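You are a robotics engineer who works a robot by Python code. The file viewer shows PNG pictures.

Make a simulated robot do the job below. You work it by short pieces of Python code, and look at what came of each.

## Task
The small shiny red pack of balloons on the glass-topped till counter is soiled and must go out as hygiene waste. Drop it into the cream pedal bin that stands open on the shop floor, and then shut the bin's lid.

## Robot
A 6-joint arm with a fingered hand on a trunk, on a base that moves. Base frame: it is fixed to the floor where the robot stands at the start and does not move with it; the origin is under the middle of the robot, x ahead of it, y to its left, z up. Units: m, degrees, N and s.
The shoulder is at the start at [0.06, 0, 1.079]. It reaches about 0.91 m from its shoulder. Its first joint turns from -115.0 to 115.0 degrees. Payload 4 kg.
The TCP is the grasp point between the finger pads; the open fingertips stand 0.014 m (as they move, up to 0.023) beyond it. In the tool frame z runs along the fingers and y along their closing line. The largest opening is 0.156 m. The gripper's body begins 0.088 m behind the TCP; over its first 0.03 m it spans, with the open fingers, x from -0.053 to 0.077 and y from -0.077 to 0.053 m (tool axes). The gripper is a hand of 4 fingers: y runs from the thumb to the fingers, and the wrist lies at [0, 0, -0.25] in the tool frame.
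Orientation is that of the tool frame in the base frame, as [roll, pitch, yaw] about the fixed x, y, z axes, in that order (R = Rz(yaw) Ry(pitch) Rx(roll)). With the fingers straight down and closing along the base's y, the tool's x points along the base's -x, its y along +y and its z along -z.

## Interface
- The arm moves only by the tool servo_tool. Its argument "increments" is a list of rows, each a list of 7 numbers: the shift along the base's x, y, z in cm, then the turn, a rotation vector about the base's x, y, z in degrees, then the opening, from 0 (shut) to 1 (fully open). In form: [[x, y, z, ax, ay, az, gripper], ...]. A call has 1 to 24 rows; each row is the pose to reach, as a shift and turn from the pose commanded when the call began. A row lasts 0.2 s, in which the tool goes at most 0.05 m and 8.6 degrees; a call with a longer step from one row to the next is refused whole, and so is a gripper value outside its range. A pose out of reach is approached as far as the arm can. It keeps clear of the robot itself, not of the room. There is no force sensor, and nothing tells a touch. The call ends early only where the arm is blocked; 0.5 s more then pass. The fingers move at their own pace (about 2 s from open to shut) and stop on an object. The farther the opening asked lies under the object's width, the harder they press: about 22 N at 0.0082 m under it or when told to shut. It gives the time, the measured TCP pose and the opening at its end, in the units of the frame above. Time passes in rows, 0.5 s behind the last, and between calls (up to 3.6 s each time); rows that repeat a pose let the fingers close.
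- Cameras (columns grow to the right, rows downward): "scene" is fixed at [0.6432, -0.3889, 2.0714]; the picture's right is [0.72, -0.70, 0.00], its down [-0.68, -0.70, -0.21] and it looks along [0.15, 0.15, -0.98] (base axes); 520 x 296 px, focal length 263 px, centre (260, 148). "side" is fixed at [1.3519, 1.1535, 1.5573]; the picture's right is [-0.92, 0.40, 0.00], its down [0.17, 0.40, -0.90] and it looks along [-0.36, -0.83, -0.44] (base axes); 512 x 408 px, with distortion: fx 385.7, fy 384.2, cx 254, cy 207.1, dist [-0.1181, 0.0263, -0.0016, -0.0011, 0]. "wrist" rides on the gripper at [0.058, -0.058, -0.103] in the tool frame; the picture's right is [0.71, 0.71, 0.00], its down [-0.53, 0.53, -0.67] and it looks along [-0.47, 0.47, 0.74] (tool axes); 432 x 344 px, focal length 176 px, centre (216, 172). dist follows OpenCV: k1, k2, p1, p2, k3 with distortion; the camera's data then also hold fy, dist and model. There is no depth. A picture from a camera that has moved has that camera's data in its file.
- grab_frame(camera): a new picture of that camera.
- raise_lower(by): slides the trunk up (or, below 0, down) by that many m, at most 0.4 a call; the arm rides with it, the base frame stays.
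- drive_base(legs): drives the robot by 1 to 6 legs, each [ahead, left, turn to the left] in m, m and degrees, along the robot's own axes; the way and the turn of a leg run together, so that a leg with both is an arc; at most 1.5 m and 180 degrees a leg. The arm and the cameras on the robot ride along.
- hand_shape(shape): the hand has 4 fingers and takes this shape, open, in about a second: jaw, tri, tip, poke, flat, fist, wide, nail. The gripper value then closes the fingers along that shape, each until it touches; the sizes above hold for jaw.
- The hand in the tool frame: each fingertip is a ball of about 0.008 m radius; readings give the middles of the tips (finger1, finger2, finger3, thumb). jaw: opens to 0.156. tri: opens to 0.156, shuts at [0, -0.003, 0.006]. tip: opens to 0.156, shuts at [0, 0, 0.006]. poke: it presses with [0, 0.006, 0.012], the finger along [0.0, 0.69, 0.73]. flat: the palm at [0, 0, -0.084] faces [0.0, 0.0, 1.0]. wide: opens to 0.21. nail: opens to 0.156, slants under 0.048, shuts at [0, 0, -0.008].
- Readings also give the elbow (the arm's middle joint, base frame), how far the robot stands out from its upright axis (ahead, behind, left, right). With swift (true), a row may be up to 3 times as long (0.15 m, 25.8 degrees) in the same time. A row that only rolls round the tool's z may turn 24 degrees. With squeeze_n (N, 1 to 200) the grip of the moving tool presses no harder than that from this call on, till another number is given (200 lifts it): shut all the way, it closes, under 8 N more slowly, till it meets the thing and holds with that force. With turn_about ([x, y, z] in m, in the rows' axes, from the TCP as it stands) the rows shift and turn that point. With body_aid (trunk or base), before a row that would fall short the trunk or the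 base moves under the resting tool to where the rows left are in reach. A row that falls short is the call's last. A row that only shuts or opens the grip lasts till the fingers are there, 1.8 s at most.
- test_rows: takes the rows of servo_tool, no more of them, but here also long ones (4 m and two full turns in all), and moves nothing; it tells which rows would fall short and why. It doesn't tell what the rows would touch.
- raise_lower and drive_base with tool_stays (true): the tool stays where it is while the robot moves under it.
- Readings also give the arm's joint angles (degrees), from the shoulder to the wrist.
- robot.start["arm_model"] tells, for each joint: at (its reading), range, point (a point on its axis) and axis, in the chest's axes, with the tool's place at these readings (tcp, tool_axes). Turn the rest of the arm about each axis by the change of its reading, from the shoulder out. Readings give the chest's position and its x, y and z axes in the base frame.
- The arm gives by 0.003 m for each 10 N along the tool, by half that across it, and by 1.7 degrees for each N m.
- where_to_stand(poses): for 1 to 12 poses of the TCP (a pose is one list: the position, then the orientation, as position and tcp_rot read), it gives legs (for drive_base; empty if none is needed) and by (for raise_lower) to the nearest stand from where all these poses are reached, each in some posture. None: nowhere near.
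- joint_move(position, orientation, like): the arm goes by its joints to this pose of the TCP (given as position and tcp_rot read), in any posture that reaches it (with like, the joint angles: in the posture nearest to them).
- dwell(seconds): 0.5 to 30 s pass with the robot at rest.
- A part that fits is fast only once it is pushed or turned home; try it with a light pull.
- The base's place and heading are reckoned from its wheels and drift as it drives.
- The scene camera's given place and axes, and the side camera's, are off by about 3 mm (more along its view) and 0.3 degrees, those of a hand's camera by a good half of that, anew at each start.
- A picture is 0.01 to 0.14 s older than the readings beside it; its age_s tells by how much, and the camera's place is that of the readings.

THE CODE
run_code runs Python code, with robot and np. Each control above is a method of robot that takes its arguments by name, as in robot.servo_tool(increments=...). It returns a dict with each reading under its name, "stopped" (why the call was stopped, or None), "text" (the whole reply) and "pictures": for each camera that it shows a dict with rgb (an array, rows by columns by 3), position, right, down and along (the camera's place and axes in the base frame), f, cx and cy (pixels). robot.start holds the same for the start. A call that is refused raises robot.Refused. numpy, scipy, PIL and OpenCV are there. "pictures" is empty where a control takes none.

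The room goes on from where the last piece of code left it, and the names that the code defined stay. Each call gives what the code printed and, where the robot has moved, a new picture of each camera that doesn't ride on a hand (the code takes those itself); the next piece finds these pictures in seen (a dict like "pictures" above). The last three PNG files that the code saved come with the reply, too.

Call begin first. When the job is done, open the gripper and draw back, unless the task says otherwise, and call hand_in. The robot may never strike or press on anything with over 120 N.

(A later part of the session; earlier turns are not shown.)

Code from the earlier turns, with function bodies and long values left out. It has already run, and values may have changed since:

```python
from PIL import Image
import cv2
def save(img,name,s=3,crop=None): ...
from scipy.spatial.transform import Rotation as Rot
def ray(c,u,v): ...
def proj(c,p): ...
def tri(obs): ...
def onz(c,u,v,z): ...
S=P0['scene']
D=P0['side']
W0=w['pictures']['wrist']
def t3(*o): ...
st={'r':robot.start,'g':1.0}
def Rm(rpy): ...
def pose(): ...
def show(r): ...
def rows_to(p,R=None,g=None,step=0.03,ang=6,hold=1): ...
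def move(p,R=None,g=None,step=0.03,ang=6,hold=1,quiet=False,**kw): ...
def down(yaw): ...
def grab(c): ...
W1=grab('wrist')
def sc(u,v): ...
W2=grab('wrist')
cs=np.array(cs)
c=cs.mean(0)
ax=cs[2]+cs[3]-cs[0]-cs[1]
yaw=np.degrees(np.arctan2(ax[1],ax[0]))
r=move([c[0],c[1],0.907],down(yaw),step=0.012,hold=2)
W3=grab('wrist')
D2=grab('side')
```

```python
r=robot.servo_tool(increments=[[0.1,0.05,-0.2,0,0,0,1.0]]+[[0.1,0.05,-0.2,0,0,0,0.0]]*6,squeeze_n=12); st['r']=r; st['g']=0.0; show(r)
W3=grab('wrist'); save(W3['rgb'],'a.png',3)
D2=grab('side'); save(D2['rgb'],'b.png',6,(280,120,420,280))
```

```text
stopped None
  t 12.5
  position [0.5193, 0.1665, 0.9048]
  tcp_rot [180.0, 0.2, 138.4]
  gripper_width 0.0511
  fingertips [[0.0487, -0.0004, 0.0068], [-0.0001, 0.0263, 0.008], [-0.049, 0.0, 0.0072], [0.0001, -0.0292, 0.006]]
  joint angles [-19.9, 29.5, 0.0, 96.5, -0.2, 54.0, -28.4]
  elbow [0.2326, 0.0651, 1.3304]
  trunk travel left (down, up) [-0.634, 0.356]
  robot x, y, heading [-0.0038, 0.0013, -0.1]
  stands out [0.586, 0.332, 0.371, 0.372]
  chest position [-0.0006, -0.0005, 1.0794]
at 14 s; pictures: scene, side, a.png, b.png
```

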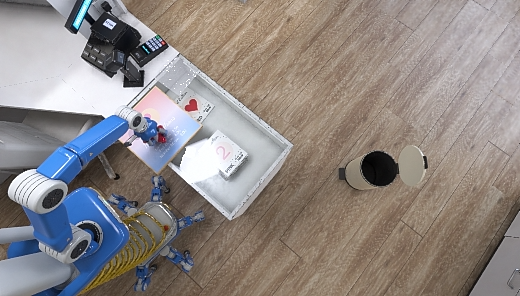

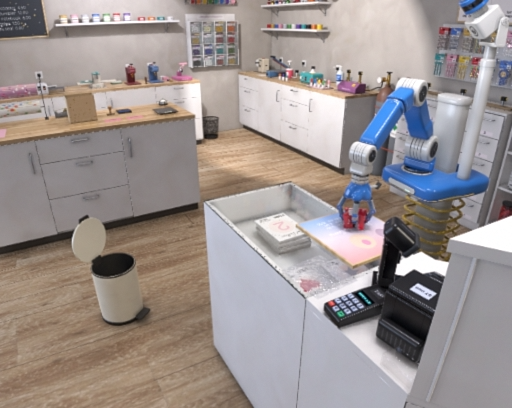

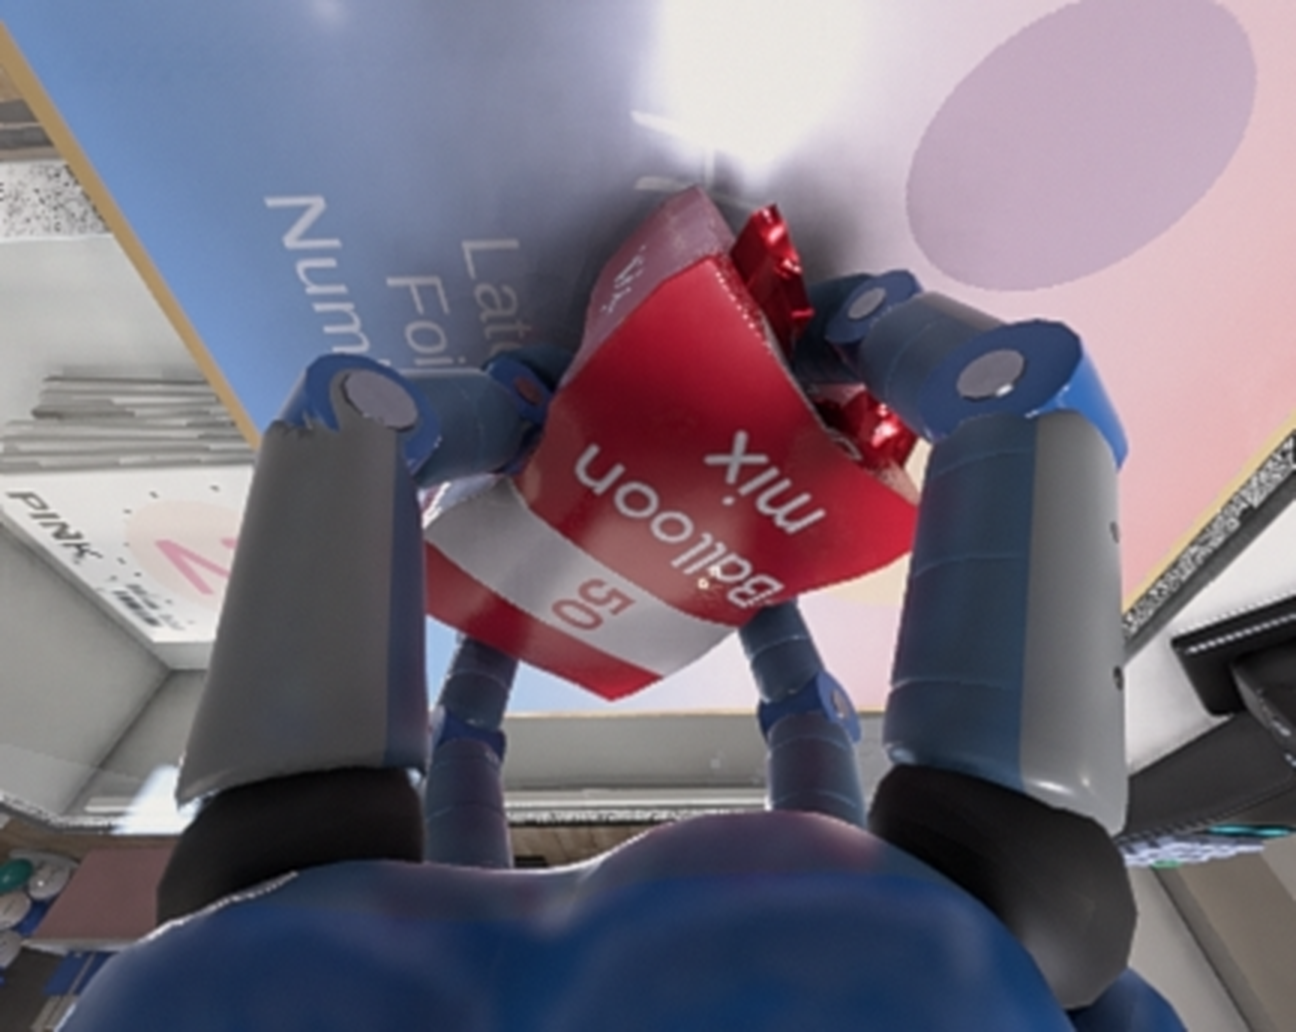

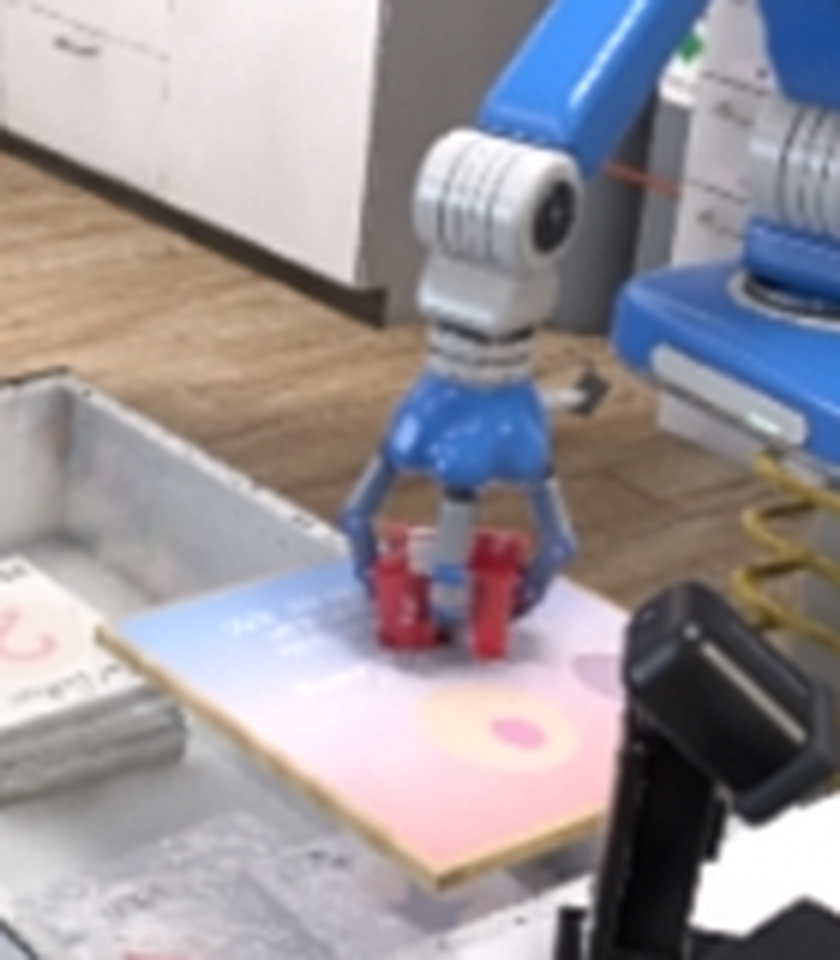

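```python
p,R=pose()
r=move(p+[0,0,0.04],R,step=0.01,quiet=True)
r=move(p+[0,0,0.17],R,step=0.025)
W3=grab('wrist'); save(W3['rgb'],'a.png',2)
D2=grab('side'); save(D2['rgb'],'b.png',6,(280,120,420,280))
S2=grab('scene'); save(S2['rgb'],'c.png',10,(330,135,440,200))
```

```text
stopped None
  t 21.7
  position [0.5201, 0.1658, 1.0749]
  tcp_rot [180.0, 0.1, 138.4]
  gripper_width 0.0189
  fingertips [[0.0242, -0.0016, 0.0039], [0.0014, 0.0055, 0.0036], [-0.0227, 0.002, 0.0032], [0.0002, -0.0149, 0.0071]]
  joint angles [-19.9, 19.6, 0.0, 81.9, -0.1, 78.5, -28.5]
  elbow [0.1876, 0.0491, 1.3591]
  trunk travel left (down, up) [-0.634, 0.356]
  robot x, y, heading [-0.0038, 0.0013, -0.1]
  stands out [0.577, 0.332, 0.371, 0.372]
  chest position [0.0006, 0.0011, 1.0787]
at 24 s; pictures: scene, side, a.png, b.png, c.png
```

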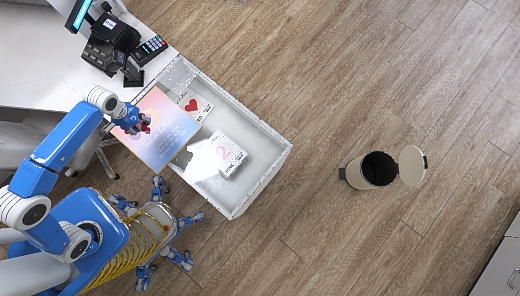

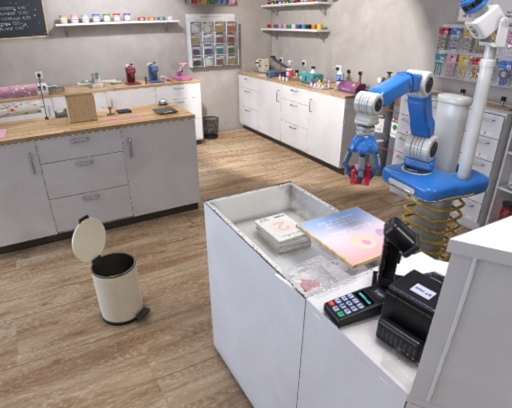

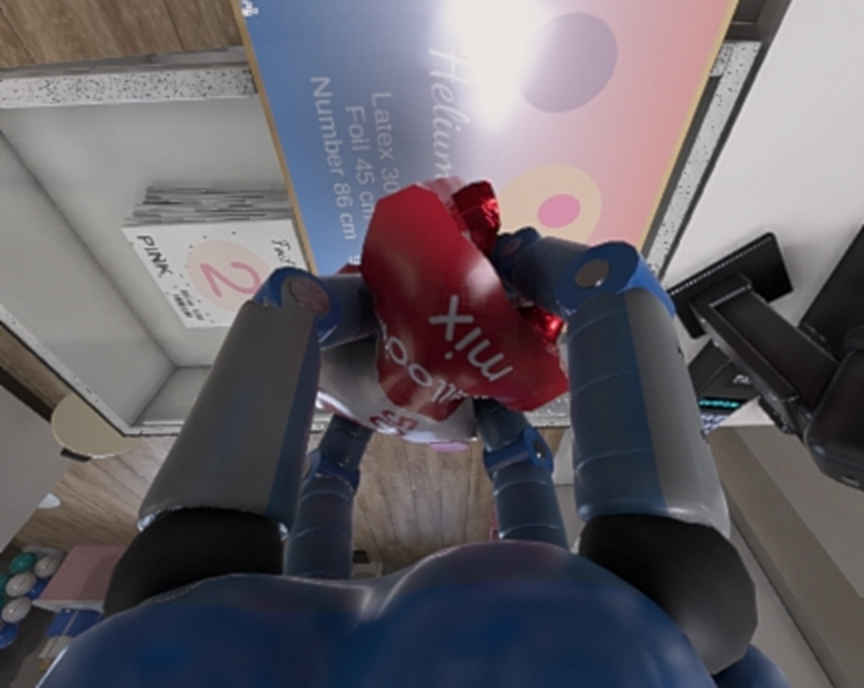

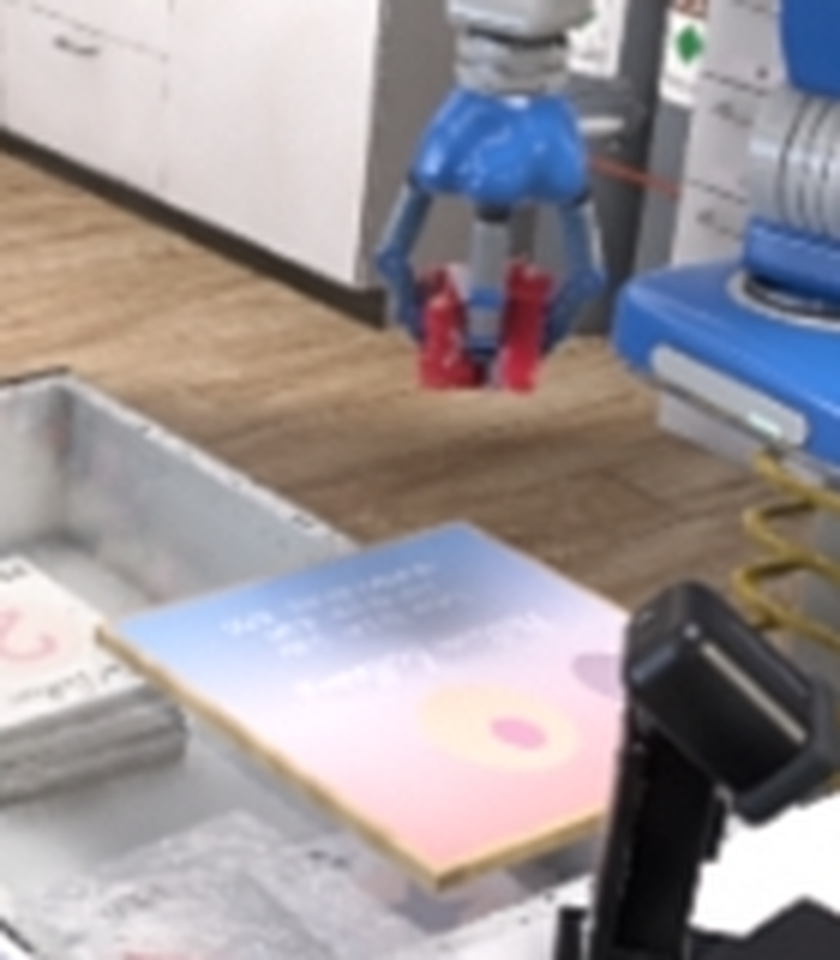

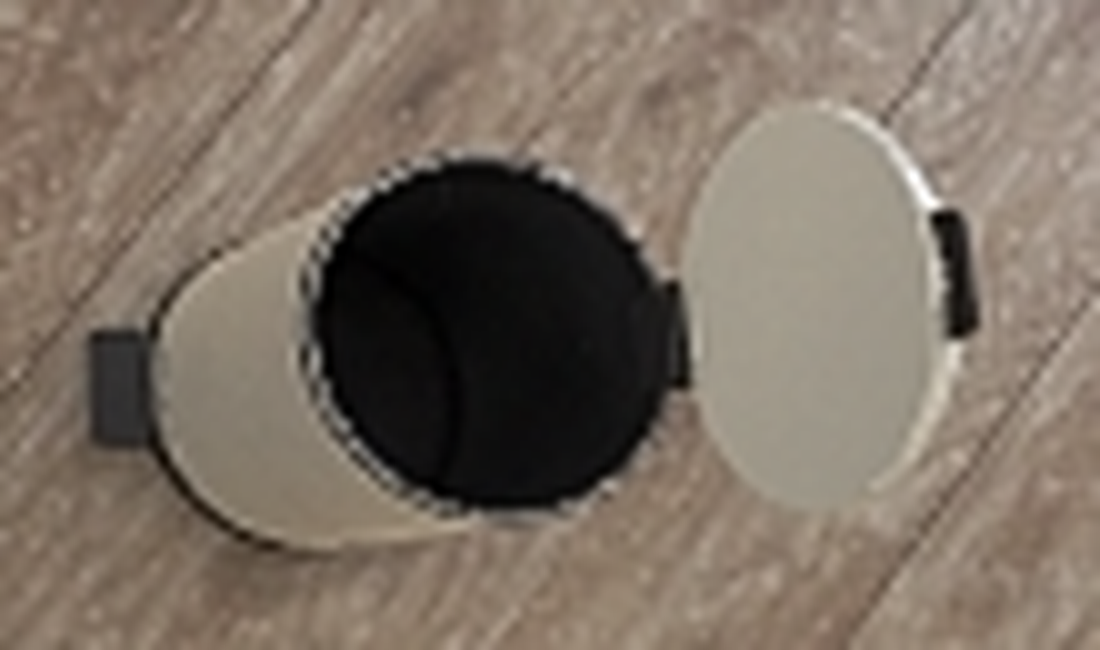

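```python
p,R=pose()
r=move([0.53,0.17,0.935],R,step=0.03)
r=robot.servo_tool(increments=[[0,0,0,0,0,0,0.22]]*4); st['r']=r; st['g']=0.22; show(r)
r=robot.dwell(seconds=2); st['r']=r; show(r)
W3=grab('wrist'); save(W3['rgb'],'a.png',2)
D2=grab('side'); save(D2['rgb'],'b.png',6,(280,120,420,280))
```

```text
stopped None
  t 26.9
  position [0.529, 0.1699, 0.9339]
  tcp_rot [180.0, 0.1, 138.4]
  gripper_width 0.0192
  fingertips [[0.0242, -0.0016, 0.0039], [0.0011, 0.0048, 0.0032], [-0.0227, 0.002, 0.0032], [0.0002, -0.0149, 0.0071]]
  joint angles [-19.9, 28.8, 0.0, 92.2, -0.2, 58.9, -28.4]
  elbow [0.2325, 0.0614, 1.3337]
  trunk travel left (down, up) [-0.634, 0.356]
  robot x, y, heading [-0.0038, 0.0013, -0.1]
  stands out [0.587, 0.332, 0.371, 0.372]
  chest position [-0.0002, -0.0004, 1.0788]
  stopped None
  t 28.8
  position [0.5292, 0.1699, 0.9336]
  tcp_rot [180.0, 0.1, 138.4]
  gripper_width 0.0339
  fingertips [[0.0255, 0.0001, 0.0066], [-0.0007, 0.0246, 0.0068], [-0.0265, -0.0009, 0.0056], [0.0, -0.0247, 0.0067]]
  joint angles [-19.9, 28.8, 0.0, 92.4, -0.1, 58.8, -28.4]
  elbow [0.2289, 0.0595, 1.3358]
  trunk travel left (down, up) [-0.634, 0.356]
  robot x, y, heading [-0.0038, 0.0013, -0.1]
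  stands out [0.587, 0.332, 0.371, 0.372]
  chest position [0.0003, 0.0012, 1.0797]
  stopped None
  t 31.0
  position [0.5292, 0.1699, 0.9337]
  tcp_rot [180.0, 0.1, 138.4]
  gripper_width 0.0354
  fingertips [[0.0249, -0.0004, 0.006], [-0.0007, 0.0246, 0.0068], [-0.0245, 0.0004, 0.0062], [0.0, -0.0247, 0.0067]]
  joint angles [-19.9, 28.8, 0.0, 92.4, -0.1, 58.8, -28.4]
  elbow [0.2289, 0.0595, 1.3358]
  trunk travel left (down, up) [-0.634, 0.356]
  robot x, y, heading [-0.0038, 0.0013, -0.1]
  stands out [0.586, 0.332, 0.371, 0.372]
  chest position [0.0003, 0.0012, 1.0797]
at 32 s; pictures: scene, side, a.png, b.png
```

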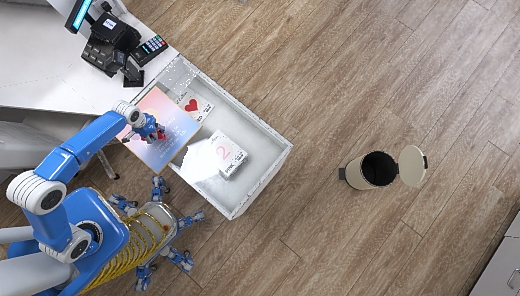

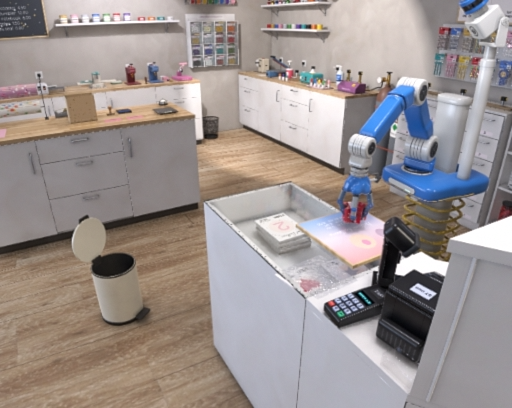

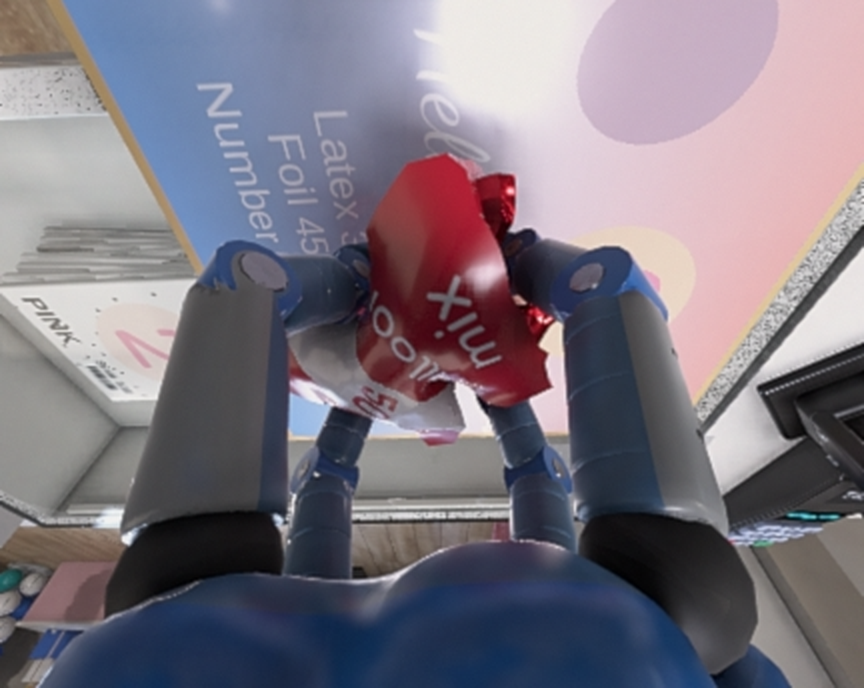

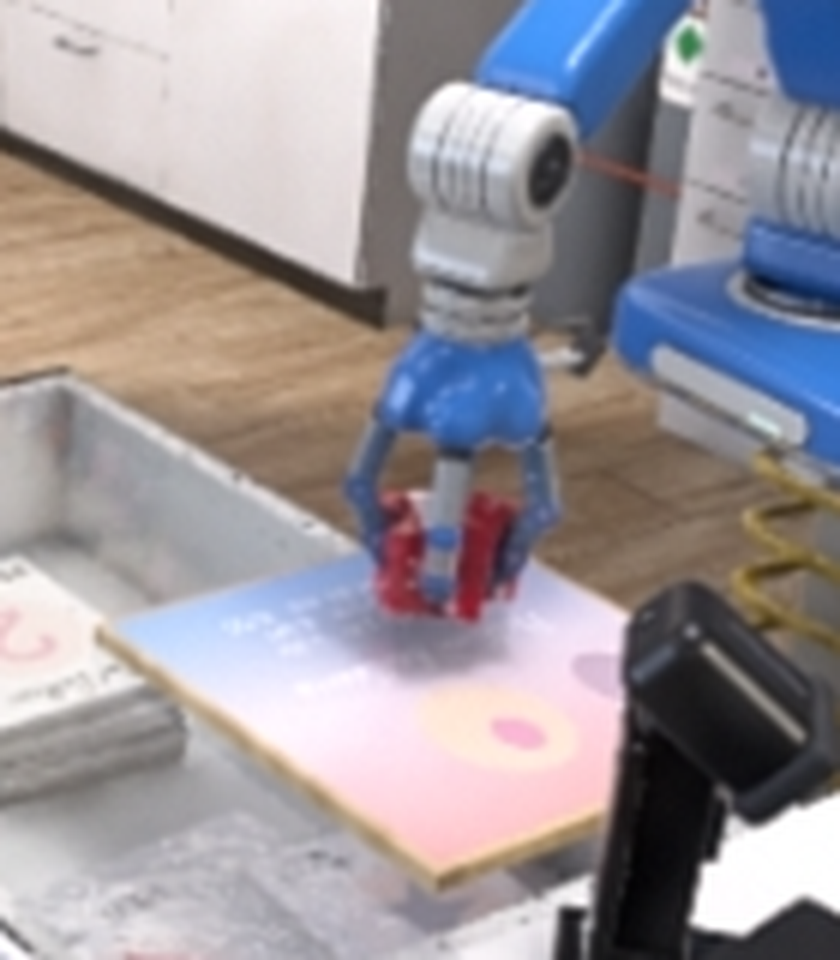

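```python
r=robot.servo_tool(increments=[[0,0,0,0,0,0,0.0]]*4,squeeze_n=10); st['r']=r; st['g']=0.0; show(r)
r=robot.dwell(seconds=2); st['r']=r; print(r['gripper_width'],r['fingertips'])
p,R=pose()
r=move([0.52,0.165,1.06],R,step=0.025)
W3=grab('wrist'); save(W3['rgb'],'a.png',2)
D2=grab('side'); save(D2['rgb'],'b.png',6,(280,120,420,280))
# bin measures
def s10(u,v): return (S,330+u/10,135+v/10)
def d8(u,v): return (D,55+u/8,205+v/8)
print('tab A',tri([s10(945,210),d8(198,118)]))
print('tab B',tri([s10(965,335),d8(260,82)]))
print('hinge A',tri([s10(675,283),d8(298,445)]))
print('hinge B',tri([s10(685,385),d8(362,402)]))
print('pedal A',tri([s10(92,332),d8(695,905)]))
print('pedal B',tri([s10(92,443),d8(762,835)]))
def fitc(P):
    P=np.array(P)[:,:2];A=np.c_[2*P,np.ones(len(P))];s=np.linalg.lstsq(A,(P**2).sum(1),rcond=None)[0];rr=np.sqrt(s[2]+s[0]**2+s[1]**2);return s[:2],rr,np.std(np.linalg.norm(P-s[:2],axis=1))
for z in (0.33,0.34,0.35,0.36):
    print(z,fitc([onz(*s10(*q),z) for q in [(318,300),(350,215),(470,160),(580,190),(645,260),(660,410),(600,480),(510,510),(400,480),(340,400)]]),
     fitc([onz(*d8(*q),z) for q in [(295,510),(340,555),(420,568),(520,550),(600,505),(632,450),(600,405),(520,385),(420,398)]]))
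print('island',onz(D,595/3,625/3,0),onz(D,0,760/3,0),onz(S,1400/3,888/3,0),onz(S,1560/3,605/3,0))
print('counter base',onz(D,642/3,1040/3,0), onz(W0,555/3,72/3,0))
print('far counter',onz(D,1030/3,520/3,0),onz(D,1140/3,528/3,0),onz(D,1420/3,700/3,0),onz(D,1500/3,745/3,0))
```

```text
stopped None
  t 37.4
  position [0.5292, 0.1699, 0.9337]
  tcp_rot [180.0, 0.1, 138.4]
  gripper_width 0.0145
  fingertips [[0.0291, 0.0008, 0.0068], [0.0005, 0.0096, 0.0076], [-0.0222, 0.001, 0.0079], [0.0002, -0.017, 0.008]]
  joint angles [-19.9, 28.8, 0.0, 92.4, -0.1, 58.8, -28.4]
  elbow [0.2289, 0.0595, 1.3358]
  trunk travel left (down, up) [-0.634, 0.356]
  robot x, y, heading [-0.0038, 0.0013, -0.1]
  stands out [0.585, 0.332, 0.371, 0.372]
  chest position [0.0003, 0.0012, 1.0797]
0.0131 [[0.0243, -0.0012, 0.0048], [0.0036, 0.0028, 0.0051], [-0.0178, 0.0025, 0.0057], [0.0002, -0.017, 0.008]]
  stopped None
  t 41.6
  position [0.5208, 0.1648, 1.0614]
  tcp_rot [180.0, 0.1, 138.4]
  gripper_width 0.013
  fingertips [[0.0238, -0.0019, 0.0048], [0.0035, 0.0023, 0.0041], [-0.0178, 0.0025, 0.0057], [0.0006, -0.0179, 0.0081]]
  joint angles [-19.8, 20.1, 0.0, 83.3, -0.1, 76.6, -28.7]
  elbow [0.1944, 0.0472, 1.3566]
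  trunk travel left (down, up) [-0.634, 0.356]
  robot x, y, heading [-0.0038, 0.0013, -0.1]
  stands out [0.575, 0.332, 0.371, 0.372]
  chest position [-0.0001, 0.0012, 1.0797]
tab A (array([ 1.4939, -0.8368,  0.6227]), array([0.001, 0.001]))
tab B (array([ 1.452 , -0.8917,  0.6147]), array([0.0026, 0.0026]))
hinge A (array([ 1.4773, -0.8221,  0.368 ]), array([0.0002, 0.0002]))
hinge B (array([ 1.4314, -0.8703,  0.3638]), array([0.0001, 0.0001]))
pedal A (array([ 1.2775, -0.6116,  0.0558]), array([0.001, 0.001]))
pedal B (array([ 1.217 , -0.67  ,  0.0535]), array([0.0015, 0.0015]))
0.33 (array([ 1.383 , -0.7679]), np.float64(0.11741607899430828), np.float64(0.0015571429438213174)) (array([ 1.3711, -0.8031]), np.float64(0.11555870856662753), np.float64(0.0007096020590765302))
0.34 (array([ 1.3788, -0.7657]), np.float64(0.11674181645270947), np.float64(0.001548201041077444)) (array([ 1.371 , -0.7871]), np.float64(0.11461714001316452), np.float64(0.0007038202448577125))
0.35 (array([ 1.3745, -0.7635]), np.float64(0.11606755391111206), np.float64(0.0015392591383335587)) (array([ 1.3708, -0.7712]), np.float64(0.11367557145968316), np.float64(0.000698038430638887))
0.36 (array([ 1.3703, -0.7613]), np.float64(0.11539329136952041), np.float64(0.0015303172355896882)) (array([ 1.3707, -0.7553]), np.float64(0.11273400290624504), np.float64(0.0006922566164200447))
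island [ 0.5536 -1.9698  0.    ] [ 2.1983 -1.8127  0.    ] [ 1.2633 -1.8749  0.    ] [ 2.1004 -1.7657  0.    ]
counter base [ 0.9524 -0.3014  0.    ] [ 0.506  -0.3375  0.    ]
far counter [-1.2128 -2.1948  0.    ] [-1.5519 -1.9616  0.    ] [-1.4134 -0.5874  0.    ] [-1.409  -0.3244  0.    ]
at 43 s; pictures: scene, side, a.png, b.png
```

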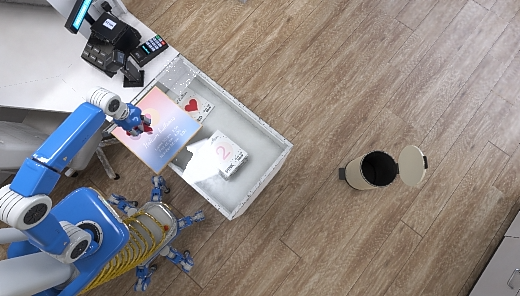

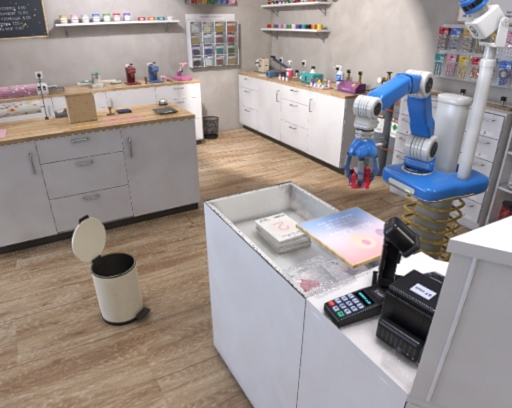

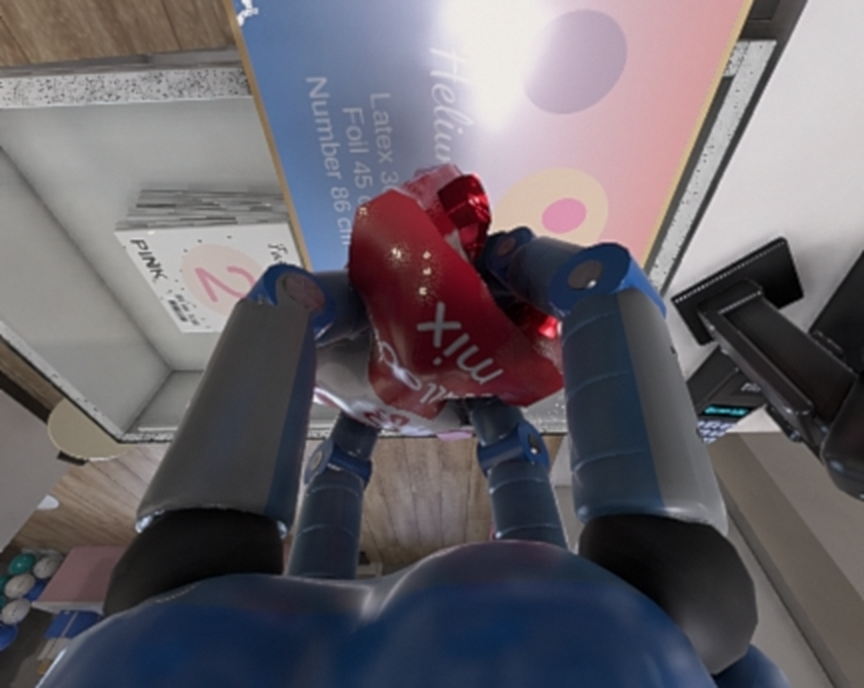

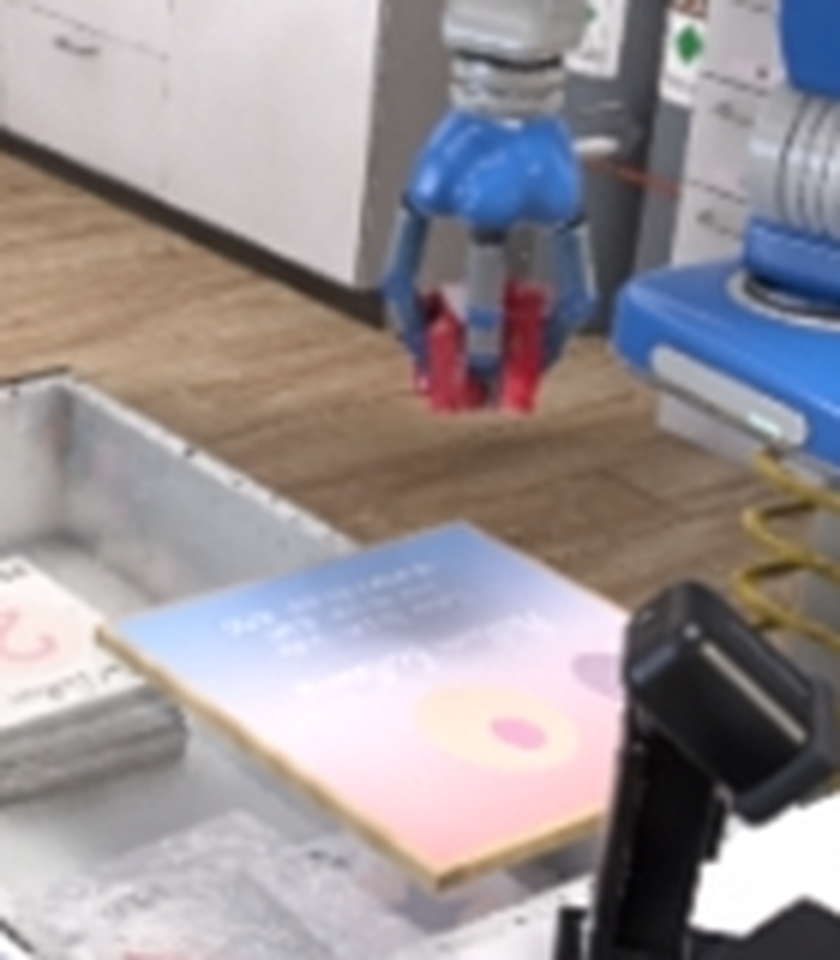

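```python
def projN(c,P):
    q=P-c['position']; zz=q@c['along']; x=q@c['right']/zz; y=q@c['down']/zz
    ok=zz>0.05
    if 'dist' in c:
        k1,k2,p1,p2,k3=c['dist']; r=x*x+y*y; s=1+k1*r+k2*r*r+k3*r**3; ok&=r<1.0
        x,y=x*s+2*p1*x*y+p2*(r+2*x*x),y*s+p1*(r+2*y*y)+2*p2*x*y
    u=c['cx']+c['f']*x;v=c['cy']+c.get('fy',c['f'])*y
    u[~ok]=-10
    return u,v
def ortho(c,z=0,xr=(-1.0,2.2),yr=(-2.3,0.7),s=180):
    xs=np.arange(xr[1],xr[0],-1/s);ys=np.arange(yr[1],yr[0],-1/s)
    X,Y=np.meshgrid(xs,ys,indexing='ij');P=np.stack([X,Y,np.full_like(X,z)],-1).reshape(-1,3)
    u,v=projN(c,P)
    im=cv2.remap(c['rgb'],u.reshape(X.shape).astype(np.float32),v.reshape(X.shape).astype(np.float32),cv2.INTER_LINEAR)
    f=lambda x,y:(int((yr[1]-y)*s),int((xr[1]-x)*s))
    for x,y in [(0,0),(0,-0.6),(0.1,-1.2),(0.9,-1.23)]: cv2.circle(im,f(x,y),int(0.39*s),(0,255,0),1)
    return im
Image.fromarray(np.hstack([ortho(S),ortho(D),ortho(W0)])).save('a.png')
```

```text
at 43 s; pictures: a.png
```

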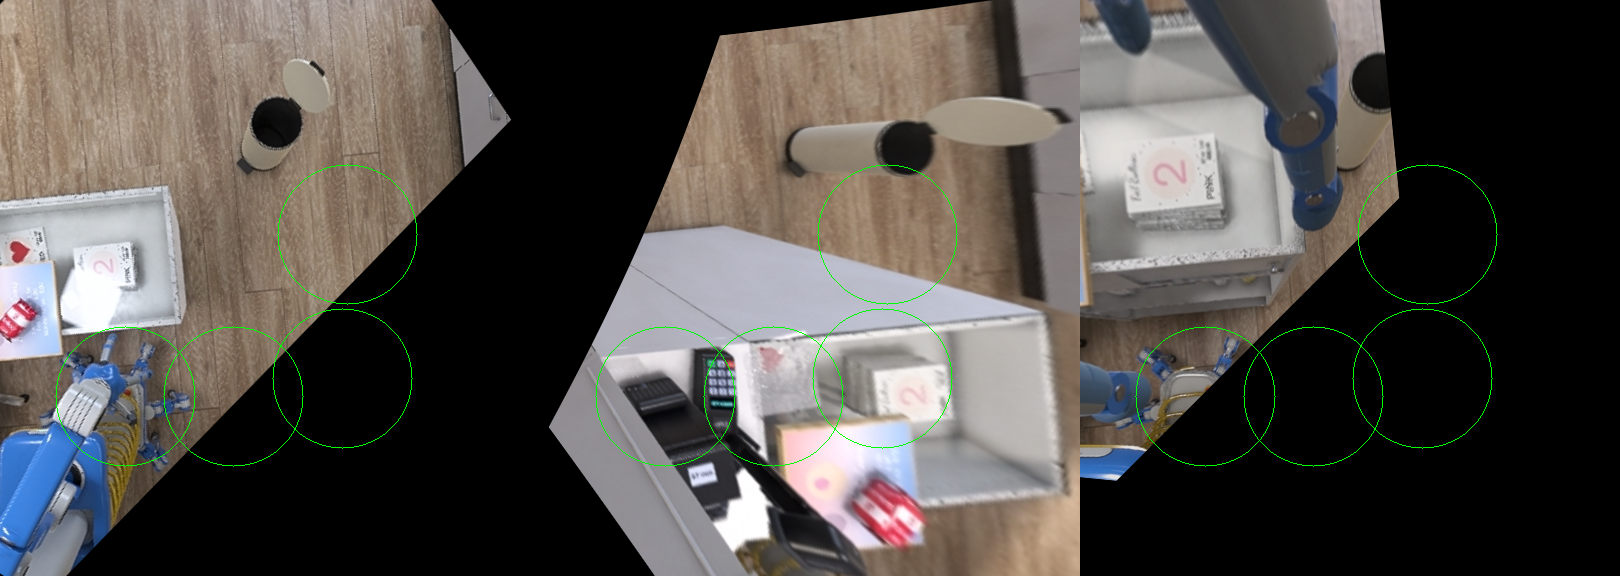

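```python
r=move([0.50,-0.18,1.10],down(-85),step=0.03,quiet=True,hold=0)
r=move([0.25,-0.48,1.10],down(-132),step=0.03)
W4=grab('wrist'); save(W4['rgb'],'a.png',2.5)
Image.fromarray(ortho(W4,s=220)).save('b.png')
```

```text
stopped None
  t 53.2
  position [0.2497, -0.4806, 1.0985]
  tcp_rot [-179.7, 0.3, 48.4]
  gripper_width 0.013
  fingertips [[0.0237, -0.0029, 0.0052], [0.0047, 0.0019, 0.0036], [-0.0178, 0.0019, 0.0064], [0.0006, -0.0179, 0.0081]]
  joint angles [68.1, 25.3, 0.0, 69.8, -0.4, 84.9, -26.4]
  elbow [0.1223, -0.1533, 1.3452]
  trunk travel left (down, up) [-0.634, 0.356]
  robot x, y, heading [-0.0038, 0.0013, -0.1]
  stands out [0.337, 0.332, 0.371, 0.536]
  chest position [-0.0003, -0.0004, 1.0784]
at 53 s; pictures: scene, side, a.png, b.png
```

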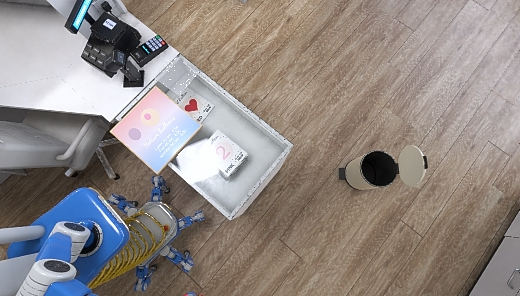

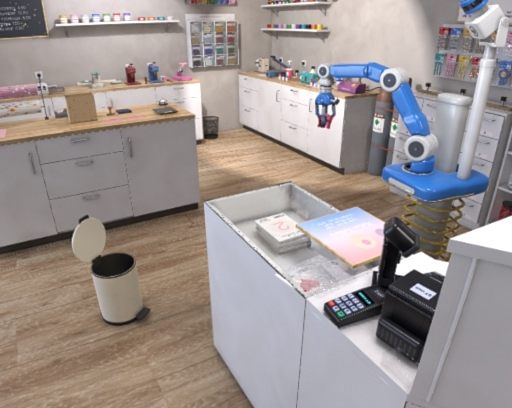

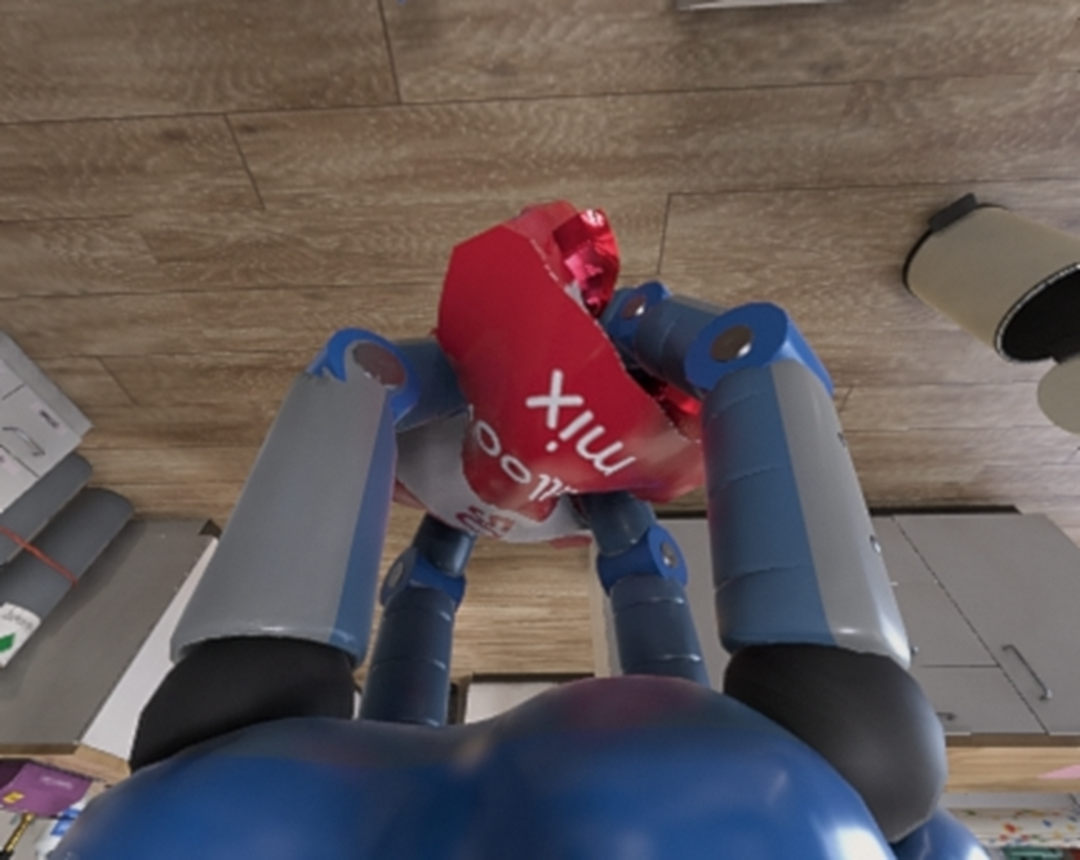

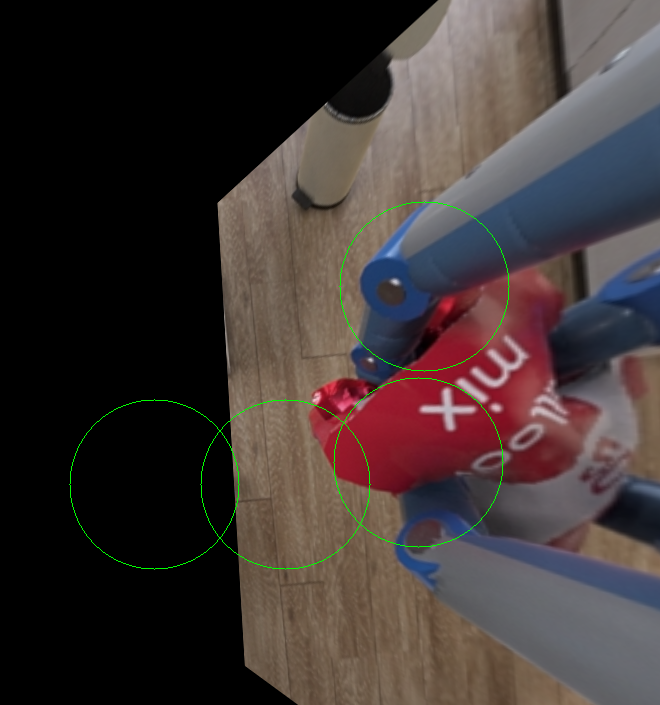

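```python
r=robot.drive_base(legs=[[-0.02,-0.55,0]]); st['r']=r; show(r)
W4=grab('wrist'); save(W4['rgb'],'a.png',2)
Image.fromarray(ortho(W4,s=220)).save('b.png')
```

```text
stopped None
  t 60.7
  position [0.2346, -1.0348, 1.0999]
  tcp_rot [-179.7, 0.2, 48.1]
  gripper_width 0.013
  fingertips [[0.0237, -0.0029, 0.0052], [0.0047, 0.0019, 0.0036], [-0.0178, 0.0019, 0.0064], [0.0006, -0.0179, 0.0081]]
  joint angles [68.3, 25.3, 0.0, 69.7, -0.2, 85.0, -26.3]
  elbow [0.1074, -0.7112, 1.3424]
  trunk travel left (down, up) [-0.634, 0.356]
  robot x, y, heading [-0.0143, -0.5535, -0.4]
  stands out [0.334, 0.333, 0.372, 0.535]
  chest position [-0.0155, -0.5549, 1.0786]
at 61 s; pictures: scene, side, a.png, b.png
```

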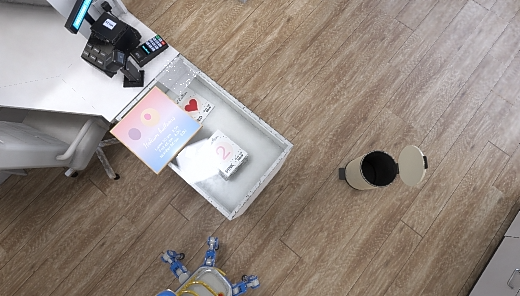

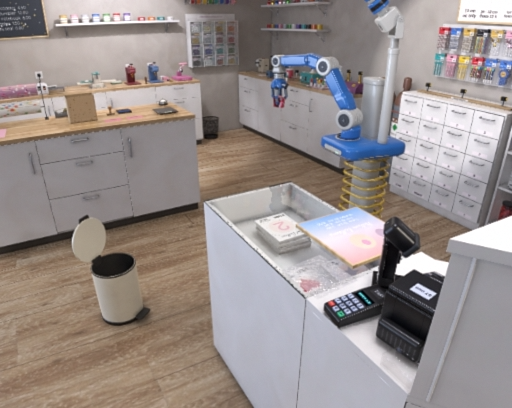

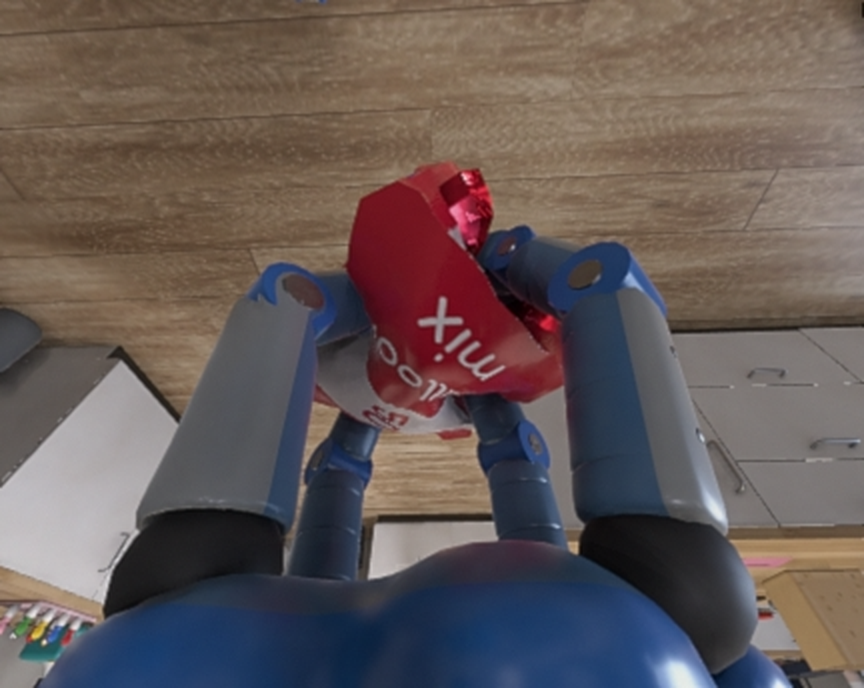

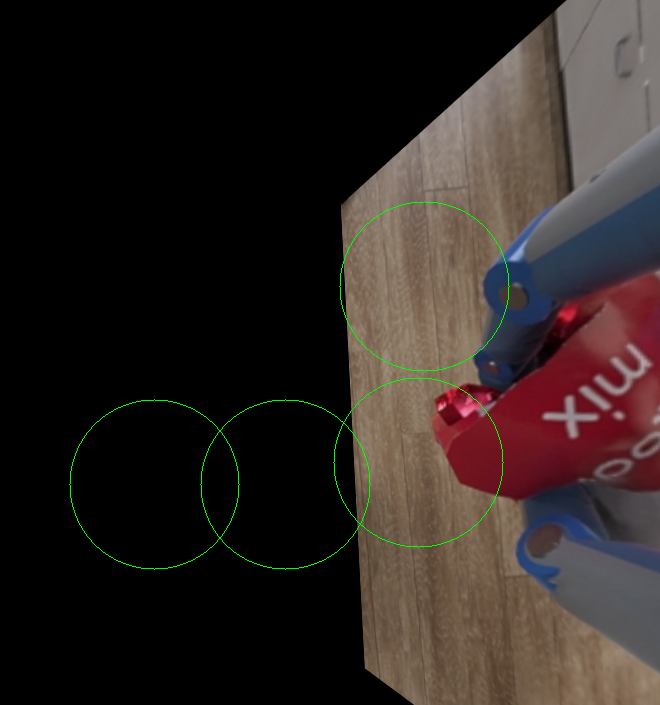

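```python
r=move([0.42,-0.85,1.10],down(-88),step=0.03,quiet=True,hold=0)
r=move([0.49,-0.57,1.10],down(-45),step=0.03,quiet=True)
def leg_to(x,y,h=None):
    bx,by,bh=st['r']['robot x, y, heading'];a=np.radians(bh);dx,dy=x-bx,y-by
    return [float(dx*np.cos(a)+dy*np.sin(a)),float(-dx*np.sin(a)+dy*np.cos(a)),0.0 if h is None else float(h-bh)]
r=robot.drive_base(legs=[leg_to(0.2,-1.1)]); st['r']=r; print(r['stopped'],r['robot x, y, heading'],r['gripper_width'])
if not r['stopped']:
    r=robot.drive_base(legs=[leg_to(0.83,-1.28),[0,0,45]]); st['r']=r; show(r)
W4=grab('wrist'); save(W4['rgb'],'a.png',2)
```

```text
None [0.2004, -1.1083, 0.0] 0.013
  stopped None
  t 87.8
  position [1.2082, -0.9319, 1.0985]
  tcp_rot [-179.8, 0.0, -180.0]
  gripper_width 0.013
  fingertips [[0.0237, -0.0029, 0.0052], [0.0047, 0.0019, 0.0036], [-0.0178, 0.0019, 0.0064], [0.0006, -0.0179, 0.0081]]
  joint angles [1.6, 11.1, 0.0, 89.3, -0.1, 79.7, -46.9]
  elbow [0.9504, -1.1709, 1.3762]
  trunk travel left (down, up) [-0.634, 0.356]
  robot x, y, heading [0.8389, -1.2765, 44.6]
  stands out [0.561, 0.321, 0.372, 0.371]
  chest position [0.84, -1.2778, 1.0788]
at 88 s; pictures: scene, side, a.png
```

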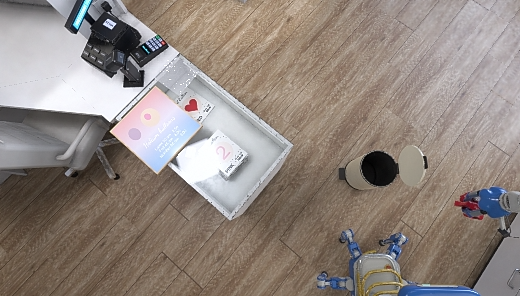

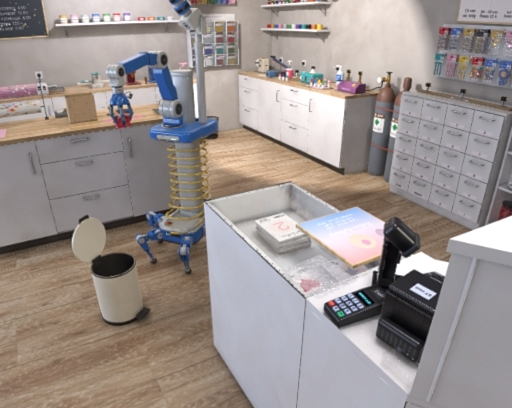

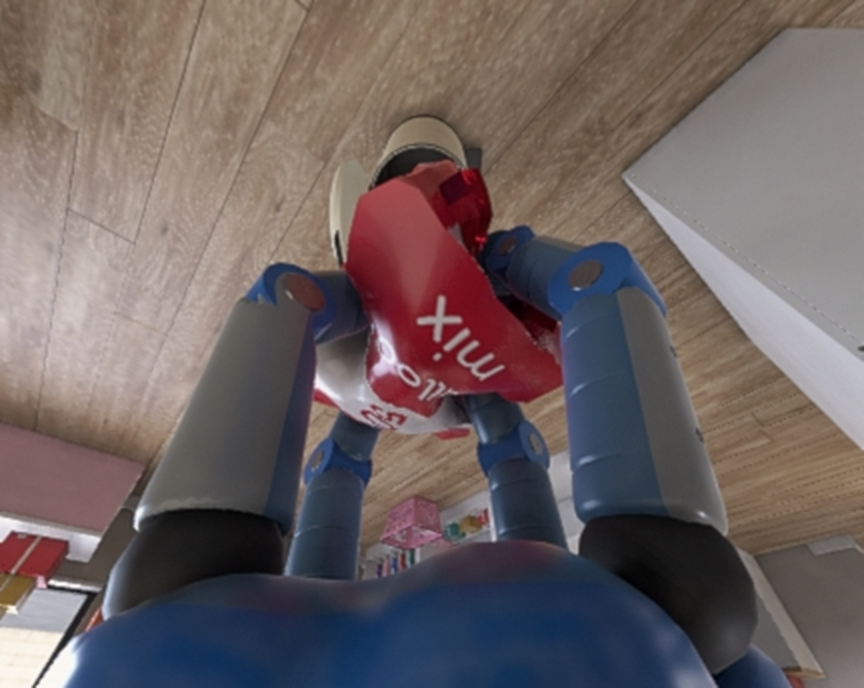

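```python
r=robot.drive_base(legs=[[0.13,0,0]]); st['r']=r; print(r['stopped'],r['robot x, y, heading'])
r=robot.raise_lower(by=-0.4); st['r']=r; show(r)
W5=grab('wrist'); save(W5['rgb'],'a.png',2)
def mark(c,pts,s,crop,name,col=(0,255,0)):
    img=c['rgb'][crop[1]:crop[3],crop[0]:crop[2]]
    im=np.array(Image.fromarray(img).resize((img.shape[1]*s,img.shape[0]*s),Image.LANCZOS))
    for p in pts:
        u,v=(proj(c,p)-crop[:2])*s; cv2.circle(im,(int(u),int(v)),3,col,-1)
    Image.fromarray(im).save(name)
def handpts():
    p,R=pose(); return [p+R.apply(t) for t in st['r']['fingertips']]+[p+R.apply([0,0,-0.25]),p+R.apply([0,0,-0.084])]
D5=grab('side');S5=grab('scene')
mark(D5,handpts(),6,(50,130,230,335),'b.png');mark(S5,handpts(),6,(320,120,520,296),'c.png')
```

```text
None [0.9316, -1.1887, 44.8]
  stopped None
  t 100.9
  position [1.3019, -0.8395, 0.6984]
  tcp_rot [-179.8, 0.0, 179.9]
  gripper_width 0.013
  fingertips [[0.0237, -0.0029, 0.0052], [0.0047, 0.0019, 0.0036], [-0.0178, 0.0019, 0.0064], [0.0006, -0.0179, 0.0081]]
  joint angles [1.6, 11.1, 0.0, 89.3, -0.1, 79.6, -46.9]
  elbow [1.0465, -1.0799, 0.977]
  trunk travel left (down, up) [-0.234, 0.756]
  robot x, y, heading [0.9317, -1.1884, 44.8]
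  stands out [0.561, 0.32, 0.371, 0.373]
  chest position [0.9328, -1.186, 0.6803]
at 102 s; pictures: scene, side, a.png, b.png, c.png
```

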